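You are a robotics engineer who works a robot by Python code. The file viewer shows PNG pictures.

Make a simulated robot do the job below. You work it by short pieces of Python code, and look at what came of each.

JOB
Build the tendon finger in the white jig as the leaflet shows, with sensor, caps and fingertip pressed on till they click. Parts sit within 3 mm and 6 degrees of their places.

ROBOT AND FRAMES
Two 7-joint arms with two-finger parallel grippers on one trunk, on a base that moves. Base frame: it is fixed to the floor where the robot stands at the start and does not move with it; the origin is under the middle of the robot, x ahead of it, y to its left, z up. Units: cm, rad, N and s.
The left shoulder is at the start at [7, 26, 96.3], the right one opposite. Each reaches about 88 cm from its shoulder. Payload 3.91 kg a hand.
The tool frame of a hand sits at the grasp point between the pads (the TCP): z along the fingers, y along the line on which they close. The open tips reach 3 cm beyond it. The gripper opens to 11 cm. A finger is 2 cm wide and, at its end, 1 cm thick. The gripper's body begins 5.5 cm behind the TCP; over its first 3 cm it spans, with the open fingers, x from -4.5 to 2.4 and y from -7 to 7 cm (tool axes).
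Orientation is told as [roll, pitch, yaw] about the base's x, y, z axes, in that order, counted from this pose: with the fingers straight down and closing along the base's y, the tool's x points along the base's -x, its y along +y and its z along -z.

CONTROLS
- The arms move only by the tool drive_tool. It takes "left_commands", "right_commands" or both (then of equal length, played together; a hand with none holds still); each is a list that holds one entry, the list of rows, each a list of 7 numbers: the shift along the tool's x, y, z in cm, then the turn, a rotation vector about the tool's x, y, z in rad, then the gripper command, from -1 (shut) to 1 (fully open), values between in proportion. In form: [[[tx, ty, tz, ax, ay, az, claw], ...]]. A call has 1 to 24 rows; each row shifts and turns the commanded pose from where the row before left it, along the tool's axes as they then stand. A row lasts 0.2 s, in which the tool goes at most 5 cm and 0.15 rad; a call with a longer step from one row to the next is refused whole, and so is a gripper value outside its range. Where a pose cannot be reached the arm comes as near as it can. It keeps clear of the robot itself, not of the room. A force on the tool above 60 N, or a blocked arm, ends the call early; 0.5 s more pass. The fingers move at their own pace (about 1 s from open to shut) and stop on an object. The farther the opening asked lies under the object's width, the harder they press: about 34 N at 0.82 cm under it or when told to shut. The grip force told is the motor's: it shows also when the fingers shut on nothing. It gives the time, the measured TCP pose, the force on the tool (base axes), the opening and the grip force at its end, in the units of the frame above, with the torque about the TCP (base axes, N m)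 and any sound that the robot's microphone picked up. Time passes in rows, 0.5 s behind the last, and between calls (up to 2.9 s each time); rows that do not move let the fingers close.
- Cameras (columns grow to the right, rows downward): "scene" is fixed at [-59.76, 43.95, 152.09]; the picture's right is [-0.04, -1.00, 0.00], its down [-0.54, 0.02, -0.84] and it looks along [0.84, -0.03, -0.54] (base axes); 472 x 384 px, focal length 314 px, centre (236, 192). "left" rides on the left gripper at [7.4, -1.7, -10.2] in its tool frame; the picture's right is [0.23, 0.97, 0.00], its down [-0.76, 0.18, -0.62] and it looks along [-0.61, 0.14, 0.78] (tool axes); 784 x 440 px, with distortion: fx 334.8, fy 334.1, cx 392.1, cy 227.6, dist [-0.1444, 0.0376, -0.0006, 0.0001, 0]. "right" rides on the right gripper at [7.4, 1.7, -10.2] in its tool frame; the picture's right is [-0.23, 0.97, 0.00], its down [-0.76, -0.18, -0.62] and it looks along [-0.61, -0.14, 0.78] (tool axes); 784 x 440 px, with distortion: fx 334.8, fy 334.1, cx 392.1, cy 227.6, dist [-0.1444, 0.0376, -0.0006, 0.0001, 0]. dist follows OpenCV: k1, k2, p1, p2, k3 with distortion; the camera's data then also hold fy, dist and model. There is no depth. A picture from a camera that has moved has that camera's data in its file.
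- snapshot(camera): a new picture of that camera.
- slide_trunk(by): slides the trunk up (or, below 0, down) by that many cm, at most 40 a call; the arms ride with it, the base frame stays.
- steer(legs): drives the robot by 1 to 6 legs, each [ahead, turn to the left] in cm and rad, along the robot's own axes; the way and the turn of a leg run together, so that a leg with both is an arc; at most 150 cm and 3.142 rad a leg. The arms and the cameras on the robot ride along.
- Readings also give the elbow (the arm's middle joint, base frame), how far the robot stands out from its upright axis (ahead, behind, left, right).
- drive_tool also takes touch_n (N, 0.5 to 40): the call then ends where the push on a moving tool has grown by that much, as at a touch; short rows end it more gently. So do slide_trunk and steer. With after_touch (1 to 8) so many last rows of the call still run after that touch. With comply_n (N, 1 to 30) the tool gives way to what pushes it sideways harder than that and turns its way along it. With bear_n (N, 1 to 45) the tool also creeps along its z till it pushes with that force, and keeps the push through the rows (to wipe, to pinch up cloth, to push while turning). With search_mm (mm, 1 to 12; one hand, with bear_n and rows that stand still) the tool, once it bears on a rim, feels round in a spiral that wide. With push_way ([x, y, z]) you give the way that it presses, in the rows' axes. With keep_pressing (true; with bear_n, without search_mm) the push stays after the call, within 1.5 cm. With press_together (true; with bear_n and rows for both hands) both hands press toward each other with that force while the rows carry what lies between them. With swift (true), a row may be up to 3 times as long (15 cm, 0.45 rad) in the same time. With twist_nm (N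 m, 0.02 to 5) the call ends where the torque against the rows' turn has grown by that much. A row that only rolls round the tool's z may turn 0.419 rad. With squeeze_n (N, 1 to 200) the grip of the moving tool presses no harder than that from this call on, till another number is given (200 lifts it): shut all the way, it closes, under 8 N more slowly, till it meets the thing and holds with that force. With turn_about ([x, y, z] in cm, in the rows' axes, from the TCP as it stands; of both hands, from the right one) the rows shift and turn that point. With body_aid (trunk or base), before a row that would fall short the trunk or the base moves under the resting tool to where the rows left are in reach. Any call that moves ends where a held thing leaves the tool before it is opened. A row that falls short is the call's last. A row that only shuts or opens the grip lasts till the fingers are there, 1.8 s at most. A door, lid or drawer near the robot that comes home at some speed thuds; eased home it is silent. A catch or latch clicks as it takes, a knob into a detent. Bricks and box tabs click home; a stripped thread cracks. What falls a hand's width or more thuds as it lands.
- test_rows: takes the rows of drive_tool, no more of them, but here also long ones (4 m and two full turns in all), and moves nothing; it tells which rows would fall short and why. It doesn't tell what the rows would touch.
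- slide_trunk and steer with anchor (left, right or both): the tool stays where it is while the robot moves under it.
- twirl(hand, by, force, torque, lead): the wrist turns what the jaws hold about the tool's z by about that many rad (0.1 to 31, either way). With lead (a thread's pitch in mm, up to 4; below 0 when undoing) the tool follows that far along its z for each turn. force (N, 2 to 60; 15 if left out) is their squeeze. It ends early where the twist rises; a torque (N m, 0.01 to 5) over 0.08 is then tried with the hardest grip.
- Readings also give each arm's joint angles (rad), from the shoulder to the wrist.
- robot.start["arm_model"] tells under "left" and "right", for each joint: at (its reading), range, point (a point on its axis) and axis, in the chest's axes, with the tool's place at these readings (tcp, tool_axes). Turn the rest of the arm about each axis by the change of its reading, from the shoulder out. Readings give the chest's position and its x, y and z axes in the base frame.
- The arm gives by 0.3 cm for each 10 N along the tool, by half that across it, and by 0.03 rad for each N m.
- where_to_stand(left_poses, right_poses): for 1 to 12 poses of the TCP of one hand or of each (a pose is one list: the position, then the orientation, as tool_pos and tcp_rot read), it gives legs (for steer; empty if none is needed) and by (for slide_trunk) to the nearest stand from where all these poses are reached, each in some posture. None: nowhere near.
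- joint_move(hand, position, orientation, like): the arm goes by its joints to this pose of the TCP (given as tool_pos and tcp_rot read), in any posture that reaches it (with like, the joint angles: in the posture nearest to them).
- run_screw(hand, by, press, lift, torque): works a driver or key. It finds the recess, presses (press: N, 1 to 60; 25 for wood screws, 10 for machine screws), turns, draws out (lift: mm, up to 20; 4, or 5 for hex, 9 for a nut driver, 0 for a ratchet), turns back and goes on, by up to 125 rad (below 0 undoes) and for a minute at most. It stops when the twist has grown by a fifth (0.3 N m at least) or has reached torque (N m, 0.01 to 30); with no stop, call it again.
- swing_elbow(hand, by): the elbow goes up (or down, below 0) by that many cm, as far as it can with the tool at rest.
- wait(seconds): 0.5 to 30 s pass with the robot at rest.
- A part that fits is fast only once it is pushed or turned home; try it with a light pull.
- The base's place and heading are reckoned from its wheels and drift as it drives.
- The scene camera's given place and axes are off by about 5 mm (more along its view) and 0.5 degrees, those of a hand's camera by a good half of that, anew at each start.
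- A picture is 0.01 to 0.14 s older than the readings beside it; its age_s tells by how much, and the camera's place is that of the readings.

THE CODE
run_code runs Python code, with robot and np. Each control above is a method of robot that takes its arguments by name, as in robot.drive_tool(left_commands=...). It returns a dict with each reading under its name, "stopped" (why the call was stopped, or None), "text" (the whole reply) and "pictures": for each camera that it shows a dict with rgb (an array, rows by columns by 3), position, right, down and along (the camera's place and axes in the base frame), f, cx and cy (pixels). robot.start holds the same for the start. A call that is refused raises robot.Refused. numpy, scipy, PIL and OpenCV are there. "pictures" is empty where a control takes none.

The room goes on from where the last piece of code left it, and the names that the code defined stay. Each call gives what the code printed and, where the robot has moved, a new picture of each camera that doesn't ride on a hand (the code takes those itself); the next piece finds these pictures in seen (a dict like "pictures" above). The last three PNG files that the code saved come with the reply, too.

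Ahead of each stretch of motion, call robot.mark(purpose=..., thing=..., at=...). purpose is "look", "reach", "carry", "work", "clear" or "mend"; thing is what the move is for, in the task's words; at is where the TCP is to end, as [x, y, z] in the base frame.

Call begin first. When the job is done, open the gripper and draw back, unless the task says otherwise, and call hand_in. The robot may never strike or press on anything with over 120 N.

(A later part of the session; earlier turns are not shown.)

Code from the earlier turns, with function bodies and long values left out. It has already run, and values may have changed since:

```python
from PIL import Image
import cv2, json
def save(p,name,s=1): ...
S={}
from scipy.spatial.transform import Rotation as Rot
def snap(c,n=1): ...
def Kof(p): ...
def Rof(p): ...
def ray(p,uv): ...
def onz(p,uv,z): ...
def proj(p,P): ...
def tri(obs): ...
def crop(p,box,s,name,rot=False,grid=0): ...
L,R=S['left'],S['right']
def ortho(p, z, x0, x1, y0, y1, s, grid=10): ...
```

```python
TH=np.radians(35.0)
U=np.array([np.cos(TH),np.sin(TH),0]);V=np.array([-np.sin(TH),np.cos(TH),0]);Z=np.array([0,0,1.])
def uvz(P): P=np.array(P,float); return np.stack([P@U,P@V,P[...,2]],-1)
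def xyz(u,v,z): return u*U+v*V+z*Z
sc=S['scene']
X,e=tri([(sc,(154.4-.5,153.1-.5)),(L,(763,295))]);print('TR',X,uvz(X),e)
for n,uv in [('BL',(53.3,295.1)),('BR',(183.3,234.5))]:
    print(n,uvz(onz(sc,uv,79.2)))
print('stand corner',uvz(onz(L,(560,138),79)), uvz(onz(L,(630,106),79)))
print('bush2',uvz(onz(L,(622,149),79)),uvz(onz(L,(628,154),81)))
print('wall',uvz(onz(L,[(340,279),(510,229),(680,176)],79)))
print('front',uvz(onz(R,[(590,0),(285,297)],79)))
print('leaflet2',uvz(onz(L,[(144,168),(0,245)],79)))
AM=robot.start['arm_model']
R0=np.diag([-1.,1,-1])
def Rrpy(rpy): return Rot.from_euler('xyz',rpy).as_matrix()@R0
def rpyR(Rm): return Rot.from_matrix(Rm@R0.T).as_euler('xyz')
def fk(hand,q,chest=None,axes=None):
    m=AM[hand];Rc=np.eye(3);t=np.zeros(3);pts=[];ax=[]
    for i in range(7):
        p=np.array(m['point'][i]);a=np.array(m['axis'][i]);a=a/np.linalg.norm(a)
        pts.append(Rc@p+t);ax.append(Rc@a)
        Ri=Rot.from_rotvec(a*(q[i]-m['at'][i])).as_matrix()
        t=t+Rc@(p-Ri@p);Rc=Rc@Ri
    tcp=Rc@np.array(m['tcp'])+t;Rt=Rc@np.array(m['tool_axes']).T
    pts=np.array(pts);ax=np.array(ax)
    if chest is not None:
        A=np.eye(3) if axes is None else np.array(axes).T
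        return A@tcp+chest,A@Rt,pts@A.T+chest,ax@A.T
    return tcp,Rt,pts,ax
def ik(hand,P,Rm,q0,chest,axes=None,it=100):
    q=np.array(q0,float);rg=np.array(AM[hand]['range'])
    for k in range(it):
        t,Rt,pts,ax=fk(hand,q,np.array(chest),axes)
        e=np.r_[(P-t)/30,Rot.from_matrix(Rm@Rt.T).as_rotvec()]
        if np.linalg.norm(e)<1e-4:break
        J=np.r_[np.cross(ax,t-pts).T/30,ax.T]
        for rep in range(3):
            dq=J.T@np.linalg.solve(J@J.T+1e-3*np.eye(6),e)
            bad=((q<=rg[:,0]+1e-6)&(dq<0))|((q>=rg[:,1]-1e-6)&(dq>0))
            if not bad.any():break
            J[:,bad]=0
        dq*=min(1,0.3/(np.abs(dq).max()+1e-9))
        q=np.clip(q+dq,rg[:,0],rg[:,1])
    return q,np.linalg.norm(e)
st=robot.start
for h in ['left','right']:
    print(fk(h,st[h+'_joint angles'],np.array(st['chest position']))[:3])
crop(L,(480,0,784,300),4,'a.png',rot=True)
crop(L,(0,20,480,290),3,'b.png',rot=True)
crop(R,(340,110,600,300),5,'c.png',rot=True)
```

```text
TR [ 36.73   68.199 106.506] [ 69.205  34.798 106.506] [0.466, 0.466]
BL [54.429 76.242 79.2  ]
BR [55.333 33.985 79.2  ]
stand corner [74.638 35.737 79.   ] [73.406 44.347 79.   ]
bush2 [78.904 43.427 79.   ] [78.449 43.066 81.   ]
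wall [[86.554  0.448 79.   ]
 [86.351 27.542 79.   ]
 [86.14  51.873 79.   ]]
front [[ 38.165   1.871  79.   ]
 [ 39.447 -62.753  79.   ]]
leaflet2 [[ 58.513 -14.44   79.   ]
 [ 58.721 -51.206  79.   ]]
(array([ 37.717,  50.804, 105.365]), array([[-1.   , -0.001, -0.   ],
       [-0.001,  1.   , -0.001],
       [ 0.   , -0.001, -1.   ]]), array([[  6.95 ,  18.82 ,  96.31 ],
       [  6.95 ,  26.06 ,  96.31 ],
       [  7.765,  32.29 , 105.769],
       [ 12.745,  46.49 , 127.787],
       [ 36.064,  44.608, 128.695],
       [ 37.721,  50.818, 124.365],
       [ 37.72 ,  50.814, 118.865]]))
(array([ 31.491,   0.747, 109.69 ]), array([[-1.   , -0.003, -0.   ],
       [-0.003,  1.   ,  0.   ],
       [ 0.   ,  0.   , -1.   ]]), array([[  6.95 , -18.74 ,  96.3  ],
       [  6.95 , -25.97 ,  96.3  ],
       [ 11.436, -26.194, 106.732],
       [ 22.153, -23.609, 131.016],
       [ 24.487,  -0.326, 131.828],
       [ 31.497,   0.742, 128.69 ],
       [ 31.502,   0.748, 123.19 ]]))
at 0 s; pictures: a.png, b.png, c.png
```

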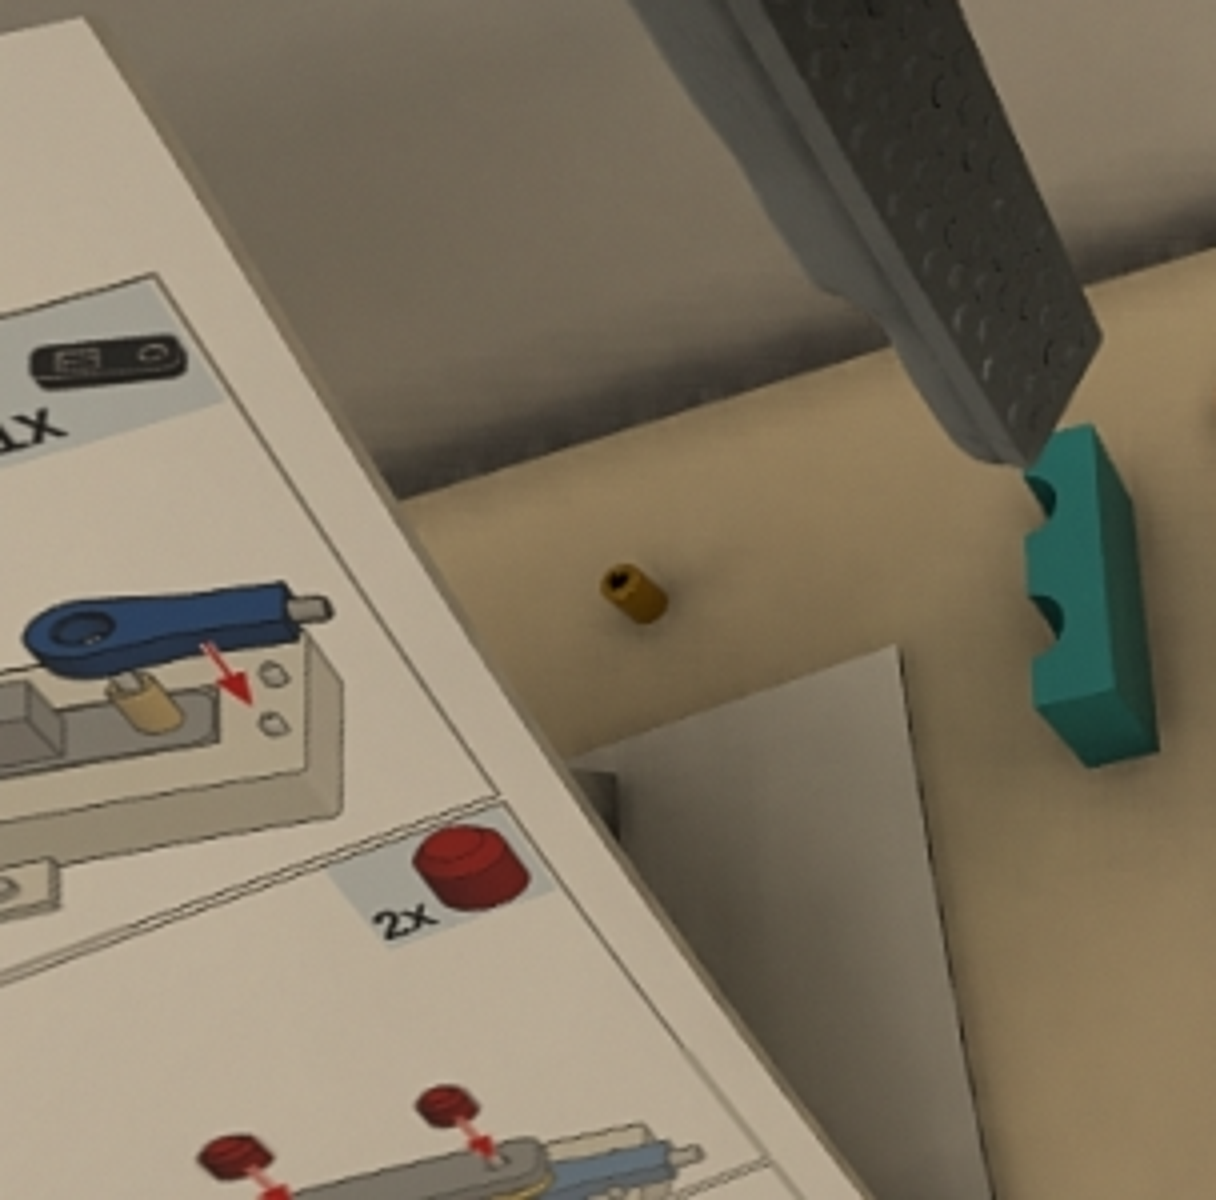

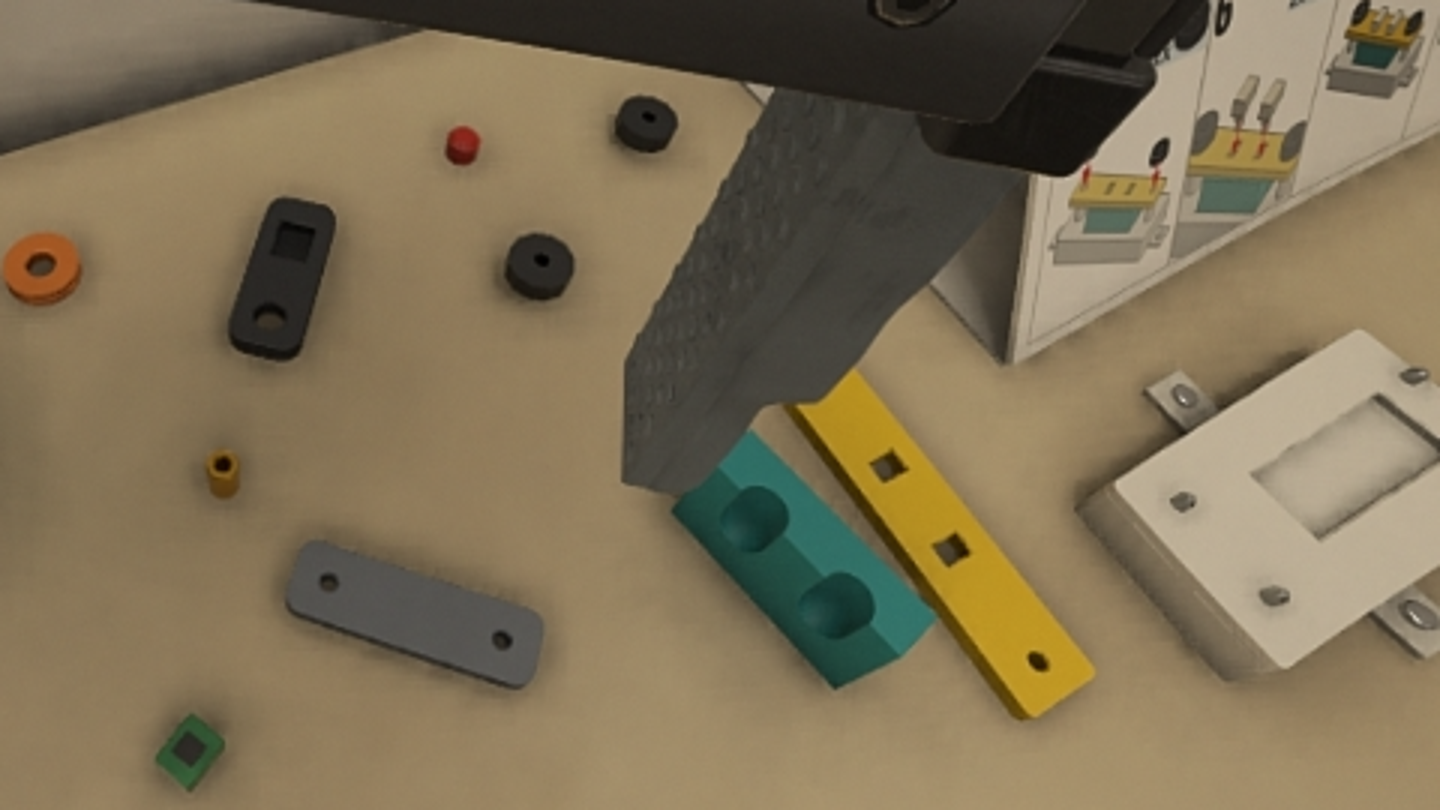

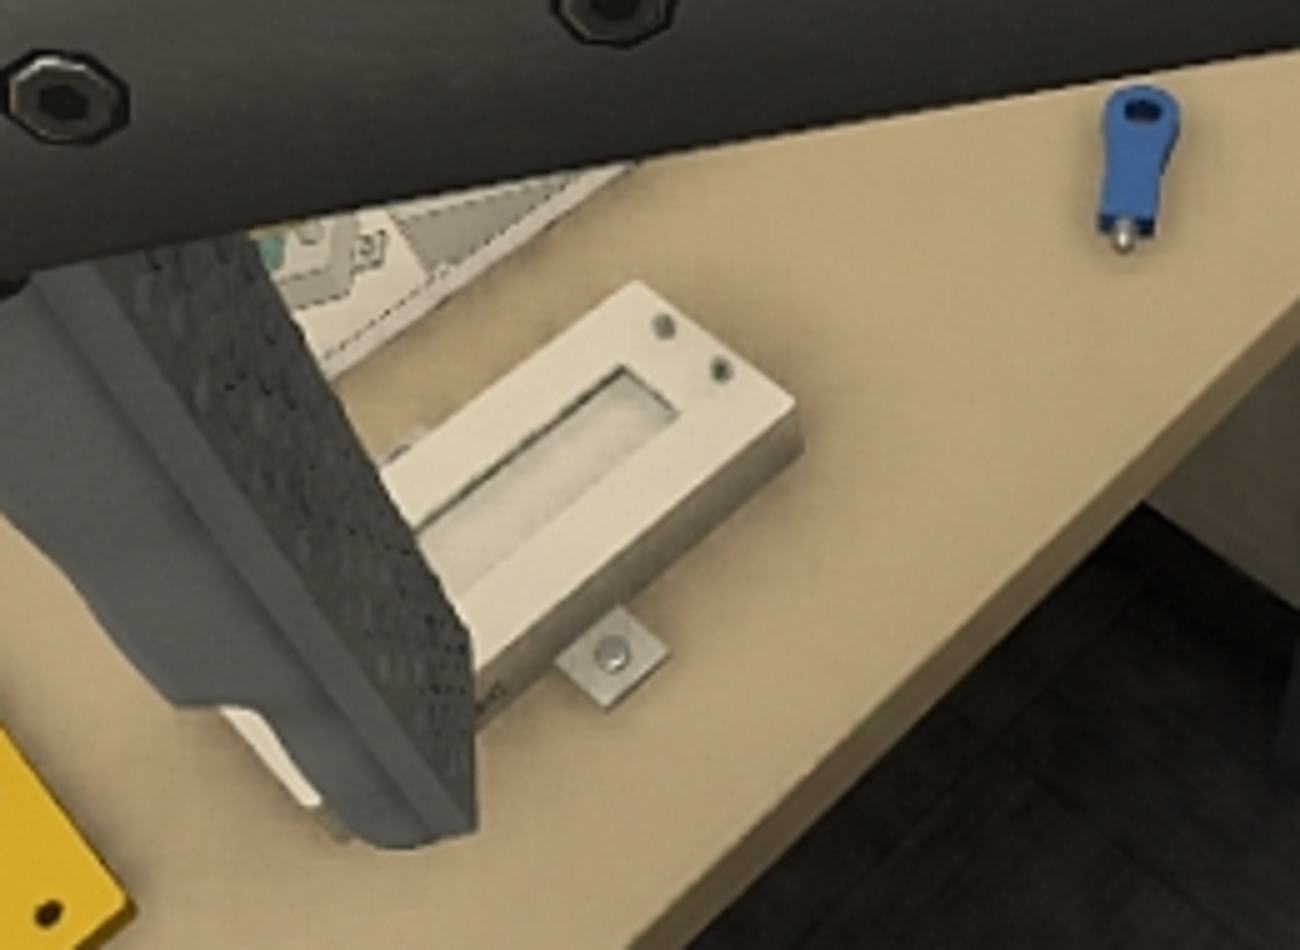

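```python
print('room corner',uvz(onz(R,(372,197),0)), uvz(onz(R,(372,197),8)))
def Ryaw(d): return Rrpy([0,0,np.radians(d)])
rng=np.random.default_rng(0)
def sols(hand,P,Rm,chest,axes=None,n=14):
    rg=np.array(AM[hand]['range']);out=[]
    for i in range(n):
        q0=rg[:,0]+(rg[:,1]-rg[:,0])*rng.uniform(.1,.9,7)
        q,e=ik(hand,np.array(P,float),Rm,q0,chest,axes,40)
        if e<1e-3: out.append((np.minimum(q-rg[:,0],rg[:,1]-q).min(),q))
    out.sort(key=lambda a:-a[0]);return out
poses=[('right','frame',(76,-20,82.5),-62),('right','tip',(80,-14,82.5),0),('right','blue',(63,-10,82.5),-21),('right','blue2',(63,-10,82.5),159),('right','jig',(54,9,87),-55),('right','jig2',(56,6,87),125),
('left','bush2',(39.6,80.6,82.5),125),('left','yellow',(27,38,82.5),0),('left','cap',(62.5,47,82.5),0),('left','black',(53,53.6,82.5),0),('left','black2',(53,53.6,82.5),180),('left','jig',(54,9,87),-55),('left','jig2',(50,14,87),125),('left','cover',(41,46,82.5),-96)]
import time
t0=time.time()
for ch in [(12,0,106),(12,0,120)]:
    print(ch)
    for h,n,P,y in poses:
        s=sols(h,P,Ryaw(y),ch)
        print(' ',h,n,len(s),(round(s[0][0],2),s[0][1].round(2),fk(h,s[0][1],np.array(ch))[2][3].round(0)) if s else None)
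print(time.time()-t0)
```

```text
room corner [ 68.019 -76.334  -0.   ] [ 64.911 -72.038   8.   ]
(12, 0, 106)
  right frame 5 (np.float64(0.3), array([ 1.86,  0.22, -2.18,  1.18, -1.17,  0.47, -2.66]), array([ 55., -32., 115.]))
  right tip 4 (np.float64(0.12), array([ 1.74, -0.07, -2.17,  0.61, -1.34,  0.59,  2.26]), array([ 56., -21., 111.]))
  right blue 1 (np.float64(0.04), array([ 2.19, -0.01, -2.53,  1.82, -0.53,  0.41, -2.61]), array([ 51., -24., 126.]))
  right blue2 5 (np.float64(0.42), array([ 1.99,  0.16, -2.15,  1.78, -1.  ,  0.31,  0.38]), array([ 54., -30., 120.]))
  right jig 0 None
  right jig2 5 (np.float64(0.24), array([ 1.99, -0.16, -1.85,  1.67, -1.18,  0.38,  1.23]), array([ 53., -17., 120.]))
  left bush2 9 (np.float64(0.38), array([-0.58,  2.19, -0.92,  1.31,  0.03,  0.77, -2.15]), array([ 31.,  58., 122.]))
  left yellow 0 None
  left cap 4 (np.float64(0.01), array([-0.81,  2.55,  0.06,  1.76, -0.49,  0.45,  2.51]), array([ 44.,  47., 126.]))
  left black 7 (np.float64(0.44), array([-0.58,  2.13,  0.14,  1.92, -0.94,  0.27,  2.21]), array([ 33.,  58., 121.]))
  left black2 13 (np.float64(0.31), array([-0.66,  2.  ,  0.38,  1.9 , -1.16,  0.22, -0.98]), array([ 32.,  60., 118.]))
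  left jig 4 (np.float64(0.2), array([ 2.34,  0.03, -2.36,  2.13, -0.58,  0.33,  2.55]), array([ 48.,  25., 131.]))
  left jig2 2 (np.float64(0.17), array([ 2.34,  0.18, -2.33,  2.34, -0.66,  0.21, -0.57]), array([ 47.,  30., 131.]))
  left cover 5 (np.float64(0.06), array([2.22, 0.13, 2.12, 2.45, 0.69, 0.01, 0.64]), array([ 50.,  34., 127.]))
(12, 0, 120)
  right frame 4 (np.float64(0.1), array([ 1.48,  0.22, -1.86,  0.92, -1.27,  0.12, -2.9 ]), array([ 56., -31., 116.]))
  right tip 5 (np.float64(0.32), array([ 1.06, -0.08, -0.03,  0.51, -1.03, -1.58,  1.12]), array([ 53., -23., 104.]))
  right blue 0 None
  right blue2 6 (np.float64(0.31), array([ 1.71,  0.11, -2.25,  1.64, -0.9 ,  0.1 ,  0.31]), array([ 57., -28., 123.]))
  right jig 0 None
  right jig2 3 (np.float64(0.12), array([ 1.84, -0.28, -2.2 ,  1.62, -0.86,  0.22,  1.28]), array([ 54., -13., 128.]))
  left bush2 14 (np.float64(0.23), array([ 1.77,  1.  ,  2.33,  1.05,  0.75,  0.51, -1.62]), array([ 38.,  59., 122.]))
  left yellow 0 None
  left cap 9 (np.float64(0.05), array([ 1.44, -0.1 ,  1.77,  1.48,  1.35, -0.11, -2.95]), array([ 57.,  25., 115.]))
  left black 5 (np.float64(0.26), array([ 1.47,  1.28, -1.85,  1.73, -1.2 , -0.09,  2.01]), array([ 33.,  61., 118.]))
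  left black2 9 (np.float64(0.38), array([ 1.71,  0.17,  2.19,  1.77,  0.92,  0.02, -0.33]), array([ 56.,  35., 123.]))
  left jig 5 (np.float64(0.37), array([ 1.82,  0.11, -2.2 ,  2.03, -0.93, -0.02,  2.44]), array([ 56.,  28., 128.]))
  left jig2 4 (np.float64(0.28), array([ 1.83,  0.22, -2.23,  2.23, -0.94, -0.14, -0.65]), array([ 56.,  32., 128.]))
  left cover 7 (np.float64(0.2), array([ 1.13,  1.43, -1.57,  2.27, -1.27, -0.32,  0.69]), array([ 27.,  63., 116.]))
2.8252882957458496
at 0 s; pictures: none, as the robot has not moved
```

```python
o=np.array(sc['position'])
for uv in [(955/3,305/3),(1000/3,5/3)]:
    r_=ray(sc,uv)[0]; t=(-76.3-o@V)/(r_@V); print('wall corner',uvz(o+t*r_))
def jac(hand,q,chest,axes):
    t,Rt,pts,ax=fk(hand,q,np.array(chest),axes)
    return np.r_[np.cross(ax,t-pts).T/30,ax.T]
def margin(hand,q):
    rg=np.array(AM[hand]['range']);return np.minimum(q-rg[:,0],rg[:,1]-q).min()
def relax(hand,P,Rm,q,chest,axes=None,n=25):
    rg=np.array(AM[hand]['range'])
    for i in range(n):
        J=jac(hand,q,chest,axes);N=np.linalg.svd(J)[2][-1]
        g=np.exp(-(q-rg[:,0])*5)-np.exp(-(rg[:,1]-q)*5)
        d=N@g/(np.abs(g).max()+1e-9)
        q2,e=ik(hand,P,Rm,np.clip(q+N*np.clip(d*.3,-.15,.15),rg[:,0],rg[:,1]),chest,axes,15)
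        if e<1e-3:q=q2
        if abs(d)<.01:break
    return q
nat={'left':np.array([.6,.5,-.3,1.3,.3,-1.2,0]),'right':np.array([.6,.5,-.3,1.3,.3,-1.2,0])}
def natsol(h,P,Rm,ch,axes):
    best=None
    for q7 in (-2,0,2):
        q0=nat[h].copy();q0[6]=q7
        q,e=ik(h,np.array(P,float),Rm,q0,ch,axes,60)
        if e<1e-3:
            q=relax(h,np.array(P,float),Rm,q,ch,axes)
            if best is None or margin(h,q)>margin(h,best):best=q
    return best
for ch,hd in [((14,0,118),0),((18,0,126),0),((18,-3,126),15)]:
    axes=Rot.from_euler('z',hd,degrees=True).as_matrix().T
    print(ch,hd)
    for h,n,P,y in poses:
        q=natsol(h,P,Ryaw(y),ch,axes)
        print(' ',h,n,(round(margin(h,q),2),q.round(2),fk(h,q,np.array(ch),axes)[2][3].round(0)) if q is not None else None)
print(robot.where_to_stand(left_poses=[list(P)+[0,0,float(np.radians(y))] for h,n,P,y in poses if h=='left'],right_poses=[list(P)+[0,0,float(np.radians(y))] for h,n,P,y in poses if h=='right'])['text'])
```

```text
wall corner [ 91.63  -76.3    97.519]
wall corner [ 91.217 -76.3   146.913]
(14, 0, 118) 0
  right frame None
  right tip (np.float64(0.11), array([ 0.83, -0.13, -0.26,  1.05,  0.32, -1.9 , -0.03]), array([ 51., -20.,  95.]))
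  right blue None
  right blue2 None
  right jig None
  right jig2 None
  left bush2 (np.float64(0.46), array([-0.7 ,  1.88, -0.52,  1.2 , -0.39,  0.59, -2.47]), array([ 30.,  62., 124.]))
  left yellow None
  left cap None
  left black None
  left black2 None
  left jig None
  left jig2 None
  left cover None
(18, 0, 126) 0
  right frame (np.float64(0.11), array([ 0.5 , -0.06, -0.1 ,  1.39, -0.01, -1.9 ,  1.21]), array([ 46., -24.,  94.]))
  right tip (np.float64(0.22), array([ 0.68, -0.15,  0.03,  1.06, -0.65, -1.79,  0.72]), array([ 51., -21.,  99.]))
  right blue None
  right blue2 None
  right jig None
  right jig2 None
  left bush2 (np.float64(0.22), array([ 0.2 ,  0.67,  1.06,  1.05,  0.64, -1.78,  0.38]), array([32., 52., 99.]))
  left yellow None
  left cap None
  left black None
  left black2 None
  left jig None
  left jig2 None
  left cover None
(18, -3, 126) 15
  right frame (np.float64(0.45), array([ 1.48,  0.64, -2.08,  1.58, -1.01, -0.08, -2.43]), array([ 67., -38., 122.]))
  right tip (np.float64(0.08), array([ 0.48,  0.05, -0.11,  1.45,  0.27, -1.93,  0.09]), array([ 51., -23.,  94.]))
  right blue None
  right blue2 None
  right jig None
  right jig2 None
  left bush2 (np.float64(0.42), array([ 0.66,  0.63,  0.64,  0.71,  0.66, -1.59,  0.4 ]), array([ 31.,  52., 104.]))
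  left yellow (np.float64(0.03), array([-0.55,  0.54, -0.19,  2.48,  1.01, -1.98, -0.77]), array([-1., 38., 96.]))
  left cap (np.float64(0.08), array([ 0.46,  0.1 ,  0.2 ,  1.45, -0.01, -1.92, -0.47]), array([36., 33., 94.]))
  left black (np.float64(0.02), array([ 0.34,  0.14,  0.45,  1.63, -0.06, -1.99, -0.67]), array([31., 34., 92.]))
  left black2 (np.float64(0.01), array([ 0.31,  0.21,  0.29,  1.62,  0.26, -2.  ,  2.3 ]), array([29., 36., 92.]))
  left jig None
  left jig2 None
  left cover None
legs: [[0.0, 0.464], [33.54, 0.0], [0.0, -0.464]]
by: 40.0
at 0 s; pictures: scene
```

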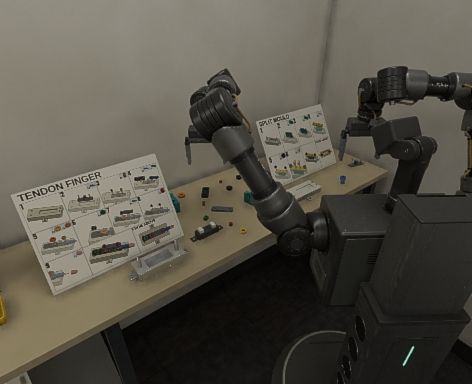

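```python
def leafdist(P):
    # distance to the two leaflet boards and wall
    p=uvz(P).reshape(-1,3);out=[]
    for (a,b,v0,v1) in [((55,79),(69.2,106.5),34.3,76.5),((58.5,79),(72.7,106.5),-51.5,-14.3)]:
        a=np.array(a);b=np.array(b);d=b-a
        t=np.clip(((p[:,[0,2]]-a)@d)/(d@d),0,1);e=np.linalg.norm(p[:,[0,2]]-a-t[:,None]*d,axis=1)
        dv=np.maximum(0,np.maximum(v0-p[:,1],p[:,1]-v1));out.append(np.hypot(e,dv))
    out.append(91.3-p[:,0])
    return np.min(out,0)
def armclear(h,q,ch,axes=None):
    t,Rt,pts,ax=fk(h,q,np.array(ch),axes)
    Ps=np.concatenate([np.linspace(pts[a],pts[b],10) for a,b in [(1,3),(3,4),(4,5),(5,6)]])
    return leafdist(Ps).min()
def manifold(h,P,Rm,q,ch,axes=None,n=40):
    out=[q]
    for sg in (1,-1):
        qq=q.copy();Np=None
        for i in range(n):
            N=np.linalg.svd(jac(h,qq,ch,axes))[2][-1]
            if Np is None:N=N*sg
            elif N@Np<0:N=-N
            Np=N;q1=qq+.12*N
            if margin(h,q1)<0:break
            qq,e=ik(h,P,Rm,q1,ch,axes,10)
            if e>1e-3:break
            out.append(qq) if sg>0 else out.insert(0,qq)
    return out
def outsol(h,P,Rm,ch,axes=None):
    best=None
    for q2 in (.2,1.2):
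      for q7 in (-2,0,2):
        q,e=ik(h,np.array(P,float),Rm,[1.7,q2,-2.1,1.7,-1,0.2,q7],ch,axes,50)
        if e<1e-3 and q[2]<0 and q[0]>0:
            q=relax(h,np.array(P,float),Rm,q,ch,axes)
            if best is None or margin(h,q)>margin(h,best):best=q
    return best
poses2=[('right','frame',(76,-20,82.5),-62),('right','tip',(80,-14,82.5),180),('right','blue2',(63,-10,82.5),159),('right','jig',(54,9,87),-55),
('left','bush2',(39.6,80.6,82.5),125),('left','yellow',(27,38,82.5),-100),('left','cap1',(31,43,82.5),-100),('left','cap',(62.5,47,82.5),-55),('left','orange',(51,64,82.5),-55),('left','black2',(53,53.6,82.5),180),('left','jig',(56,7,87),-55),('left','jig2',(49,16,87),-55),('left','cover',(41,46,82.5),-96)]
for ch in [(15,0,112),(15,0,124),(21,0,112),(21,0,124)]:
    print(ch)
    for h,n,P,y in poses2:
        q=outsol(h,P,Ryaw(y),ch)
        print(' ',h,n,(float(round(margin(h,q),2)),q.round(2).tolist(),fk(h,q,np.array(ch))[2][3].round(0).tolist(),float(armclear(h,q,ch).round(1))) if q is not None else None)
    P=np.array((39.6,80.6,82.5));q,e=ik('left',P,Ryaw(125),[-0.58,2.19,-0.92,1.31,0.03,0.77,-2.15],ch)
    for qq in manifold('left',P,Ryaw(125),q,ch)[::5]: print('     flip',qq.round(2),round(margin('left',qq),2),armclear('left',qq,ch).round(1))
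```

```text
(15, 0, 112)
  right frame (0.37, [1.8, 0.27, -2.2, 1.35, -1.06, 0.33, -2.54], [59.0, -34.0, 119.0], 16.9)
  right tip (0.35, [1.73, 0.06, -2.19, 1.0, -1.12, 0.45, -0.57], [60.0, -26.0, 116.0], 10.5)
  right blue2 (0.43, [1.84, 0.18, -2.11, 1.86, -1.03, 0.13, 0.43], [59.0, -30.0, 121.0], 19.0)
  right jig (0.12, [1.93, -0.28, -1.93, 1.74, -1.07, 0.27, -1.73], [56.0, -13.0, 123.0], 17.9)
  left bush2 (0.55, [-0.47, 2.01, -0.81, 1.31, -0.29, 0.64, -2.4], [30.0, 61.0, 124.0], 5.5)
  left yellow None
  left cap1 None
  left cap (0.26, [1.89, 1.04, -2.19, 1.76, -1.21, 0.1, 1.3], [43.0, 57.0, 117.0], 13.1)
  left orange (0.05, [1.96, 1.49, -2.11, 1.62, -1.42, 0.02, 0.74], [28.0, 64.0, 113.0], 6.3)
  left black2 (0.12, [1.99, 1.37, -2.19, 1.93, -1.34, 0.0, -1.03], [32.0, 63.0, 114.0], 10.0)
  left jig (0.41, [1.97, 0.11, -2.04, 2.1, -1.02, 0.14, 2.54], [58.0, 28.0, 125.0], 17.5)
  left jig2 (0.03, [2.04, 0.27, -2.15, 2.48, -0.95, -0.04, 2.67], [56.0, 34.0, 127.0], 18.0)
  left cover (0.0, [1.96, 1.54, -2.12, 2.5, -1.47, -0.12, 0.85], [26.0, 64.0, 112.0], 11.8)
     flip [ 0.15  1.72 -0.65  1.12 -1.18  0.34 -2.97] 0.03 5.0
     flip [-0.18  1.85 -0.66  1.23 -0.83  0.53 -2.74] 0.26 5.6
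     flip [-0.42  1.98 -0.78  1.3  -0.4   0.63 -2.47] 0.53 5.5
     flip [-0.65  2.09 -0.9   1.32  0.05  0.66 -2.19] 0.48 5.1
     flip [-0.89  2.16 -1.02  1.29  0.5   0.62 -1.91] 0.27 5.1
     flip [-1.14  2.21 -1.16  1.2   0.92  0.49 -1.64] 0.01 5.8
(15, 0, 124)
  right frame (0.37, [1.54, 0.23, -2.19, 1.15, -0.98, 0.21, -2.63], [59.0, -32.0, 121.0], 16.9)
  right tip (0.38, [1.45, -0.01, -2.15, 0.7, -1.08, 0.35, -0.74], [59.0, -23.0, 118.0], 10.5)
  right blue2 (0.42, [1.53, 0.17, -2.09, 1.66, -1.05, -0.08, 0.27], [60.0, -30.0, 121.0], 19.0)
  right jig (0.1, [1.59, -0.3, -2.0, 1.58, -1.14, 0.01, -1.87], [57.0, -12.0, 123.0], 17.9)
  left bush2 (0.1, [1.34, 1.49, -2.11, 0.98, -0.88, 0.39, -2.9], [27.0, 64.0, 121.0], 6.7)
  left yellow None
  left cap1 (0.04, [0.97, 1.54, -1.92, 2.47, -0.87, -0.71, 0.49], [25.0, 64.0, 121.0], 16.3)
  left cap (0.41, [1.49, 1.0, -2.02, 1.59, -1.05, -0.05, 1.19], [45.0, 56.0, 121.0], 12.8)
  left orange (0.42, [1.31, 1.4, -1.84, 1.49, -1.05, -0.0, 0.7], [31.0, 63.0, 121.0], 10.3)
  left black2 (0.4, [1.4, 1.3, -1.93, 1.76, -1.06, -0.14, -1.14], [34.0, 62.0, 121.0], 13.9)
  left jig (0.41, [1.65, 0.09, -2.1, 1.95, -1.06, -0.11, 2.42], [60.0, 27.0, 125.0], 17.5)
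  left jig2 (0.2, [1.64, 0.28, -2.17, 2.31, -1.08, -0.33, 2.54], [59.0, 34.0, 125.0], 18.0)
  left cover (0.26, [1.16, 1.44, -1.83, 2.25, -1.06, -0.44, 0.6], [29.0, 63.0, 120.0], 14.0)
     flip [-1.15  1.73  0.1   1.06 -0.59  0.5  -2.67] 0.0 6.6
     flip [-1.11  1.84 -0.25  1.11 -0.23  0.56 -2.39] 0.04 6.2
(21, 0, 112)
  right frame (0.4, [1.83, 0.37, -2.16, 1.66, -1.06, 0.2, -2.36], [63.0, -37.0, 120.0], 16.9)
  right tip (0.39, [1.79, 0.18, -2.15, 1.4, -1.08, 0.3, -0.34], [65.0, -30.0, 119.0], 10.5)
  right blue2 (0.43, [1.86, 0.18, -2.1, 2.08, -1.03, 0.03, 0.63], [65.0, -30.0, 121.0], 19.0)
  right jig (0.08, [1.94, -0.32, -1.86, 1.9, -1.07, 0.2, -1.53], [61.0, -11.0, 124.0], 17.9)
  left bush2 (0.53, [-0.36, 2.04, -1.09, 1.4, -0.09, 0.61, -2.38], [34.0, 61.0, 125.0], 6.0)
  left yellow None
  left cap1 None
  left cap (0.21, [1.94, 1.18, -2.2, 1.99, -1.25, 0.01, 1.38], [44.0, 60.0, 116.0], 13.1)
  left orange (0.09, [0.94, 1.67, -1.13, 1.8, -1.38, 0.02, 0.75], [28.0, 64.0, 114.0], 6.6)
  left black2 (0.01, [1.9, 1.54, -2.03, 2.11, -1.46, -0.05, -1.01], [32.0, 64.0, 112.0], 7.7)
  left jig (0.22, [1.99, 0.06, -2.02, 2.3, -0.99, 0.06, 2.77], [63.0, 25.0, 126.0], 17.5)
  left jig2 None
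  left cover None
     flip [ 0.69  1.81 -1.24  1.25 -1.11  0.34 -2.98] 0.02 5.5
     flip [ 0.26  1.88 -1.1   1.32 -0.81  0.48 -2.8 ] 0.2 6.2
     flip [-0.11  1.97 -1.07  1.38 -0.43  0.58 -2.57] 0.43 6.3
     flip [-0.42  2.05 -1.1   1.4   0.    0.61 -2.32] 0.51 5.9
     flip [-0.73  2.11 -1.17  1.38  0.44  0.57 -2.06] 0.43 5.9
     flip [-1.03  2.15 -1.25  1.31  0.86  0.46 -1.81] 0.12 6.4
(21, 0, 124)
  right frame (0.44, [1.55, 0.35, -2.12, 1.47, -1.01, 0.03, -2.49], [64.0, -36.0, 121.0], 16.9)
  right tip (0.41, [1.51, 0.16, -2.08, 1.19, -1.06, 0.13, -0.49], [66.0, -29.0, 120.0], 10.5)
  right blue2 (0.41, [1.53, 0.18, -2.11, 1.88, -1.05, -0.2, 0.46], [66.0, -30.0, 121.0], 19.0)
  right jig (0.06, [1.58, -0.34, -1.98, 1.75, -1.17, -0.07, -1.67], [63.0, -11.0, 123.0], 17.9)
  left bush2 (0.13, [0.76, 1.63, -1.64, 1.12, -0.76, 0.38, -2.87], [29.0, 64.0, 123.0], 7.2)
  left yellow None
  left cap1 (0.01, [0.7, 1.65, -1.96, 2.5, -0.46, -0.82, 0.14], [27.0, 64.0, 123.0], 16.1)
  left cap (0.4, [1.46, 1.14, -2.0, 1.81, -1.07, -0.16, 1.25], [46.0, 59.0, 121.0], 11.9)
  left orange (0.46, [1.0, 1.55, -1.57, 1.65, -1.0, -0.06, 0.7], [31.0, 64.0, 122.0], 10.5)
  left black2 (0.41, [1.24, 1.44, -1.8, 1.93, -1.06, -0.22, -1.14], [35.0, 63.0, 121.0], 13.4)
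  left jig (0.36, [1.64, 0.04, -2.11, 2.14, -1.08, -0.22, 2.64], [66.0, 25.0, 125.0], 17.5)
  left jig2 (0.03, [1.65, 0.13, -2.28, 2.49, -1.03, -0.49, 2.81], [66.0, 28.0, 125.0], 16.9)
  left cover (0.16, [1.01, 1.55, -1.81, 2.36, -0.94, -0.54, 0.52], [31.0, 64.0, 121.0], 13.8)
     flip [ 1.72  1.65 -2.44  1.08 -0.91  0.31 -2.99] 0.01 7.1
     flip [ 1.27  1.63 -2.07  1.1  -0.83  0.35 -2.93] 0.08 7.2
     flip [ 0.82  1.63 -1.68  1.12 -0.77  0.38 -2.88] 0.12 7.2
     flip [ 0.37  1.63 -1.3   1.13 -0.7   0.4  -2.83] 0.17 7.2
     flip [-0.09  1.66 -0.94  1.16 -0.6   0.43 -2.75] 0.25 7.3
     flip [-0.54  1.72 -0.68  1.19 -0.38  0.48 -2.59] 0.41 7.1
     flip [-0.91  1.83 -0.64  1.21 -0.01  0.52 -2.33] 0.24 6.7
at 0 s; pictures: none, as the robot has not moved
```

```python
from scipy.ndimage import gaussian_filter1d
ST=dict(robot.start); LOG=[]
CMD={h:np.r_[ST[h+'_tool_pos'],ST[h+'_tcp_rot']].astype(float) for h in ['left','right']}
GR={'left':1.0,'right':1.0}
def g2c(gap): return float(np.clip(gap/11*2-1,-1,1))
def pose(P,yaw,pitch=0,roll=0): return np.r_[np.array(P,float),np.radians([roll,pitch,yaw])]
def path(p0,wps,v=4.0,w=0.135,n=None,rnd=0.08):
    W=np.array([p0]+list(wps),float)
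    c=np.array([max(np.linalg.norm(b[:3]-a[:3])/v,np.linalg.norm(b[3:]-a[3:])/w,1e-6) for a,b in zip(W[:-1],W[1:])])
    s=np.r_[0,np.cumsum(c)];ss=np.linspace(0,s[-1],601)
    D=np.stack([np.interp(ss,s,W[:,k]) for k in range(6)],1)
    if len(W)>2 and rnd:
        E=np.r_[2*D[0]-D[:0:-1],D,2*D[-1]-D[-2::-1]]
        D=gaussian_filter1d(E,min(rnd*600,0.7/s[-1]*600),axis=0)[600:1201]
    if n is None:n=max(2,int(np.ceil(s[-1]+1.3)))
    wgt=np.ones(n)
    if n>=5: wgt[[0,-1]]=.45;wgt[[1,-2]]=.9
    elif n>=3: wgt[[0,-1]]=.6
    f=np.cumsum(wgt)/wgt.sum()
    return np.stack([np.interp(f*600,np.arange(601),D[:,k]) for k in range(6)],1)
def torows(p0,Ps,g0,g1):
    rows=[];a=p0;n=len(Ps)
    for i,b in enumerate(Ps):
        Ra=Rrpy(a[3:]);Rb=Rrpy(b[3:])
        g=g1[i] if hasattr(g1,'__len__') else g1
        rows.append([float(x) for x in np.r_[Ra.T@(b[:3]-a[:3]),Rot.from_matrix(Ra.T@Rb).as_rotvec(),g]]);a=b
    return rows
def meas(h,r=None):
    r=r or ST; m=np.r_[r[h+'_tool_pos'],r[h+'_tcp_rot']].astype(float)
    m[5]+=2*np.pi*np.round((CMD[h][5]-m[5])/(2*np.pi));return m
def upd(r,hs=('left','right'),quiet=False):
    global ST
    ST={**ST,**r};LOG.append({k:v for k,v in r.items() if k!='pictures'})
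    known=set(robot.start.keys())
    if not quiet:
        print('t',r.get('time'),'stopped:',r['stopped'],{k:v for k,v in r.items() if k not in known},'chest',r.get('chest position'))
        for h in hs:
            m=meas(h);print(' ',h,'pos',m[:3],'uvz',uvz(m[:3]),'rpy',np.degrees(m[3:]).round(2),'err',(m-CMD[h]).round(3),'\n    F',r[h+'_force'],'T',r[h+'_torque'],'gap',r[h+'_finger_gap'],'gf',r[h+'_gripper_force'],'q',r[h+'_joint angles'])
    return r
def go(left=None,right=None,gl=None,gr=None,v=4.0,w=0.135,n=None,test=False,hold=0,**kw):
    W={'left':left,'right':right};G={'left':gl,'right':gr};hs=[h for h in W if W[h] is not None]
    if n is None:n=max(len(path(CMD[h],W[h],v,w)) for h in hs)
    Pp={h:path(CMD[h],W[h],v,w,n) for h in hs}
    if hold: Pp={h:np.r_[Pp[h],[Pp[h][-1]]*hold] for h in hs};n+=hold
    rows={h:torows(CMD[h],Pp[h],GR[h],GR[h] if G[h] is None else G[h]) for h in hs}
    if test:
        if n>24:
            idx=np.linspace(0,n-1,24).round().astype(int);rows={h:torows(CMD[h],Pp[h][idx],0,GR[h]) for h in hs}
        r=robot.test_rows(**{h+'_commands':[rows[h]] for h in hs});print(n,'rows;',r['text']);return r
    for k in range(0,n,24):
        r=robot.drive_tool(**{h+'_commands':[rows[h][k:k+24]] for h in hs},**kw)
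        for h in hs:
            CMD[h]=Pp[h][min(k+24,n)-1].copy();GR[h]=rows[h][min(k+24,n)-1][6]
        upd(r,hs)
        if r['stopped']:
            for h in hs:CMD[h]=meas(h)
            break
    return r
MOUNT={}
for h,p in [('left',L),('right',R)]:
    m=meas(h);Rt=Rrpy(m[3:]);MOUNT[h]=(Rt.T@(p['position']-m[:3]),Rof(p)@Rt);print(h,MOUNT[h])
def campose(h,C,along,right):
    along=along/np.linalg.norm(along);right=right-along*(right@along);right/=np.linalg.norm(right)
    Rc=np.array([right,np.cross(along,right),along]);Rt=Rc.T@MOUNT[h][1]
    return np.r_[C-Rt@MOUNT[h][0],rpyR(Rt)]
a=np.radians(25)
look1=campose('left',xyz(38.2,56,110.3),U*np.cos(a)-Z*np.sin(a)+0.05*V,V)
print(look1,uvz(look1[:3]),np.degrees(look1[3:]))
def simpath(h,wps,ch=None,q=None,p0=None,n=20,pr=True):
    ch=np.array(ST['chest position'] if ch is None else ch);q=np.array(ST[h+'_joint angles'] if q is None else q);ax=np.array(ST['chest axes'])
    for p in path(CMD[h] if p0 is None else p0,wps,n=n):
        q,e=ik(h,p[:3],Rrpy(p[3:]),q,ch,ax);q=relax(h,p[:3],Rrpy(p[3:]),q,ch,ax,n=2)
        Rt=Rrpy(p[3:]);body=np.array([[x,y,z] for x in(-4.5,2.4) for y in (-7,7) for z in (-5.5,-10)]+[[0,6.5,3],[0,-6.5,3],[10,-5,-12],[10,5,-12]])@Rt.T+p[:3]
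        if pr:print(uvz(p[:3]).round(1),q.round(2),'e%.3f m%.2f arm %.1f hand %.1f'%(e,margin(h,q),armclear(h,q,ch,ax),leafdist(body).min()))
    return q
mid=(CMD['left']+look1)/2;mid[:3]=xyz(51,33,106)
simpath('left',[mid,look1],n=12)
go(left=[mid,look1],test=True);
```

```text
left (array([  7.47 ,  -1.86 , -10.183]), array([[ 0.228,  0.974,  0.   ],
       [-0.762,  0.179, -0.623],
       [-0.606,  0.142,  0.782]]))
right (array([  7.235,   1.722, -10.298]), array([[-0.229,  0.973, -0.001],
       [-0.76 , -0.179, -0.624],
       [-0.608, -0.142,  0.781]]))
[  8.089  74.939 104.625   0.136  -0.444   0.39 ] [ 49.609  56.747 104.625] [  7.802 -25.431  22.363]
[ 59.2  21.5 105.3] [-0.01  2.57  0.06  1.7  -1.37  0.97  1.88] e0.000 m0.00 arm 20.5 hand 8.3
[ 57.3  24.2 105.5] [ 0.12  2.56 -0.02  1.8  -1.33  0.94  1.95] e0.000 m0.01 arm 20.5 hand 7.3
[ 55.1  27.2 105.7] [ 0.27  2.55 -0.09  1.88 -1.33  0.9   1.98] e0.000 m0.02 arm 21.2 hand 7.9
[ 53.1  30.2 105.8] [ 0.4   2.55 -0.17  1.94 -1.34  0.86  1.98] e0.000 m0.01 arm 22.7 hand 9.9
[ 51.5  33.5 105.9] [ 0.52  2.56 -0.25  1.97 -1.35  0.82  1.96] e0.000 m0.00 arm 24.2 hand 11.4
[ 50.8  37.  105.8] [ 0.6   2.57 -0.34  1.94 -1.38  0.78  1.89] e0.000 m0.00 arm 25.2 hand 12.1
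[ 50.6  40.7 105.6] [ 0.66  2.57 -0.42  1.9  -1.4   0.73  1.8 ] e0.000 m0.00 arm 25.7 hand 12.4
[ 50.3  44.4 105.3] [ 0.72  2.57 -0.51  1.83 -1.41  0.69  1.72] e0.000 m0.00 arm 26.1 hand 12.7
[ 50.1  48.1 105.1] [ 0.76  2.57 -0.59  1.76 -1.41  0.65  1.63] e0.000 m0.00 arm 26.5 hand 12.9
[ 49.9  51.8 104.9] [ 0.79  2.57 -0.66  1.68 -1.39  0.62  1.55] e0.000 m0.00 arm 26.9 hand 13.2
[ 49.7  55.1 104.7] [ 0.81  2.57 -0.73  1.59 -1.37  0.61  1.48] e0.000 m0.00 arm 27.3 hand 13.4
[ 49.6  56.7 104.6] [ 0.82  2.57 -0.77  1.55 -1.35  0.61  1.45] e0.000 m0.00 arm 27.4 hand 13.6
12 rows; every row is in reach
at 0 s; pictures: scene
```

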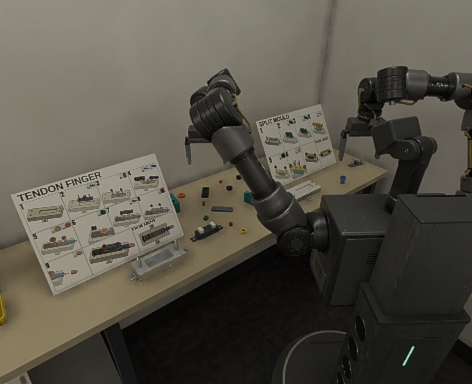

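```python
PICS={}
def shot(name,c,n=6):
    p=snap(c,n);p['hand']=c
    if c!='scene': p['meas']=meas(c);p['cmd']=CMD[c].copy();p['q']=np.array(ST[c+'_joint angles']);p['gap']=ST[c+'_finger_gap'];p['chest']=np.array(ST['chest position']);p['axes']=np.array(ST['chest axes'])
    PICS[name]=p;return p
L0=shot('L0','left');R0p=shot('R0','right');S0=shot('S0','scene')
robot.mark(purpose='look',thing='leaflet',at=[float(x) for x in look1[:3]])
r=go(left=[mid,look1]);print(r['text'])
L1=shot('L1','left',8)
crop(L1,(0,0,784,440),2,'a.png',rot=True)
crop(L1,(100,0,700,300),3,'b.png',rot=True)
```

```text
t 3.1 stopped: None {"left joints allow a turn about the tool's z of": [4.363, -1.571]} chest [-0.05, 0.07, 96.25]
  left pos [  8.01  74.82 104.7 ] uvz [ 49.476  56.695 104.7  ] rpy [  7.68 -25.1   22.29] err [-0.079 -0.119  0.075 -0.002  0.006 -0.001] 
    F [0.6, 0.4, 0.0] T [-0.01, 0.02, 0.04] gap 10.98 gf 0.1 q [0.827, 2.552, -0.744, 1.539, -1.393, 0.592, 1.435]
time: 3.1
left_tool_pos: [8.01, 74.82, 104.7]
left_tcp_rot: [0.134, -0.438, 0.389]
left_force: [0.6, 0.4, 0.0]
left_torque: [-0.01, 0.02, 0.04]
left_finger_gap: 10.98
left_gripper_force: 0.1
left_joint angles: [0.827, 2.552, -0.744, 1.539, -1.393, 0.592, 1.435]
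left_elbow: [-13.96, 48.72, 118.11]
right_tool_pos: [31.61, 0.85, 109.67]
right_tcp_rot: [0.001, 0.0, 0.003]
right_force: [-0.4, 0.1, 1.0]
right_torque: [0.01, 0.0, 0.03]
right_finger_gap: 10.99
right_gripper_force: 0.0
right_joint angles: [2.737, 0.017, -1.651, 1.648, -1.354, 1.154, -2.995]
right_elbow: [21.94, -23.51, 131.03]
left joints allow a turn about the tool's z of: [4.363, -1.571]
trunk travel left (down, up): [-47.3, 46.7]
robot x, y, heading: [0.12, -0.28, 0.001]
stands out: [36.1, 28.4, 81.8, 32.3]
chest position: [-0.05, 0.07, 96.25]
chest axes: [[1.0, 0.0, 0.0], [0.0, 1.0, -0.0003], [0.0, 0.0003, 1.0]]
at 3 s; pictures: scene, a.png, b.png
```

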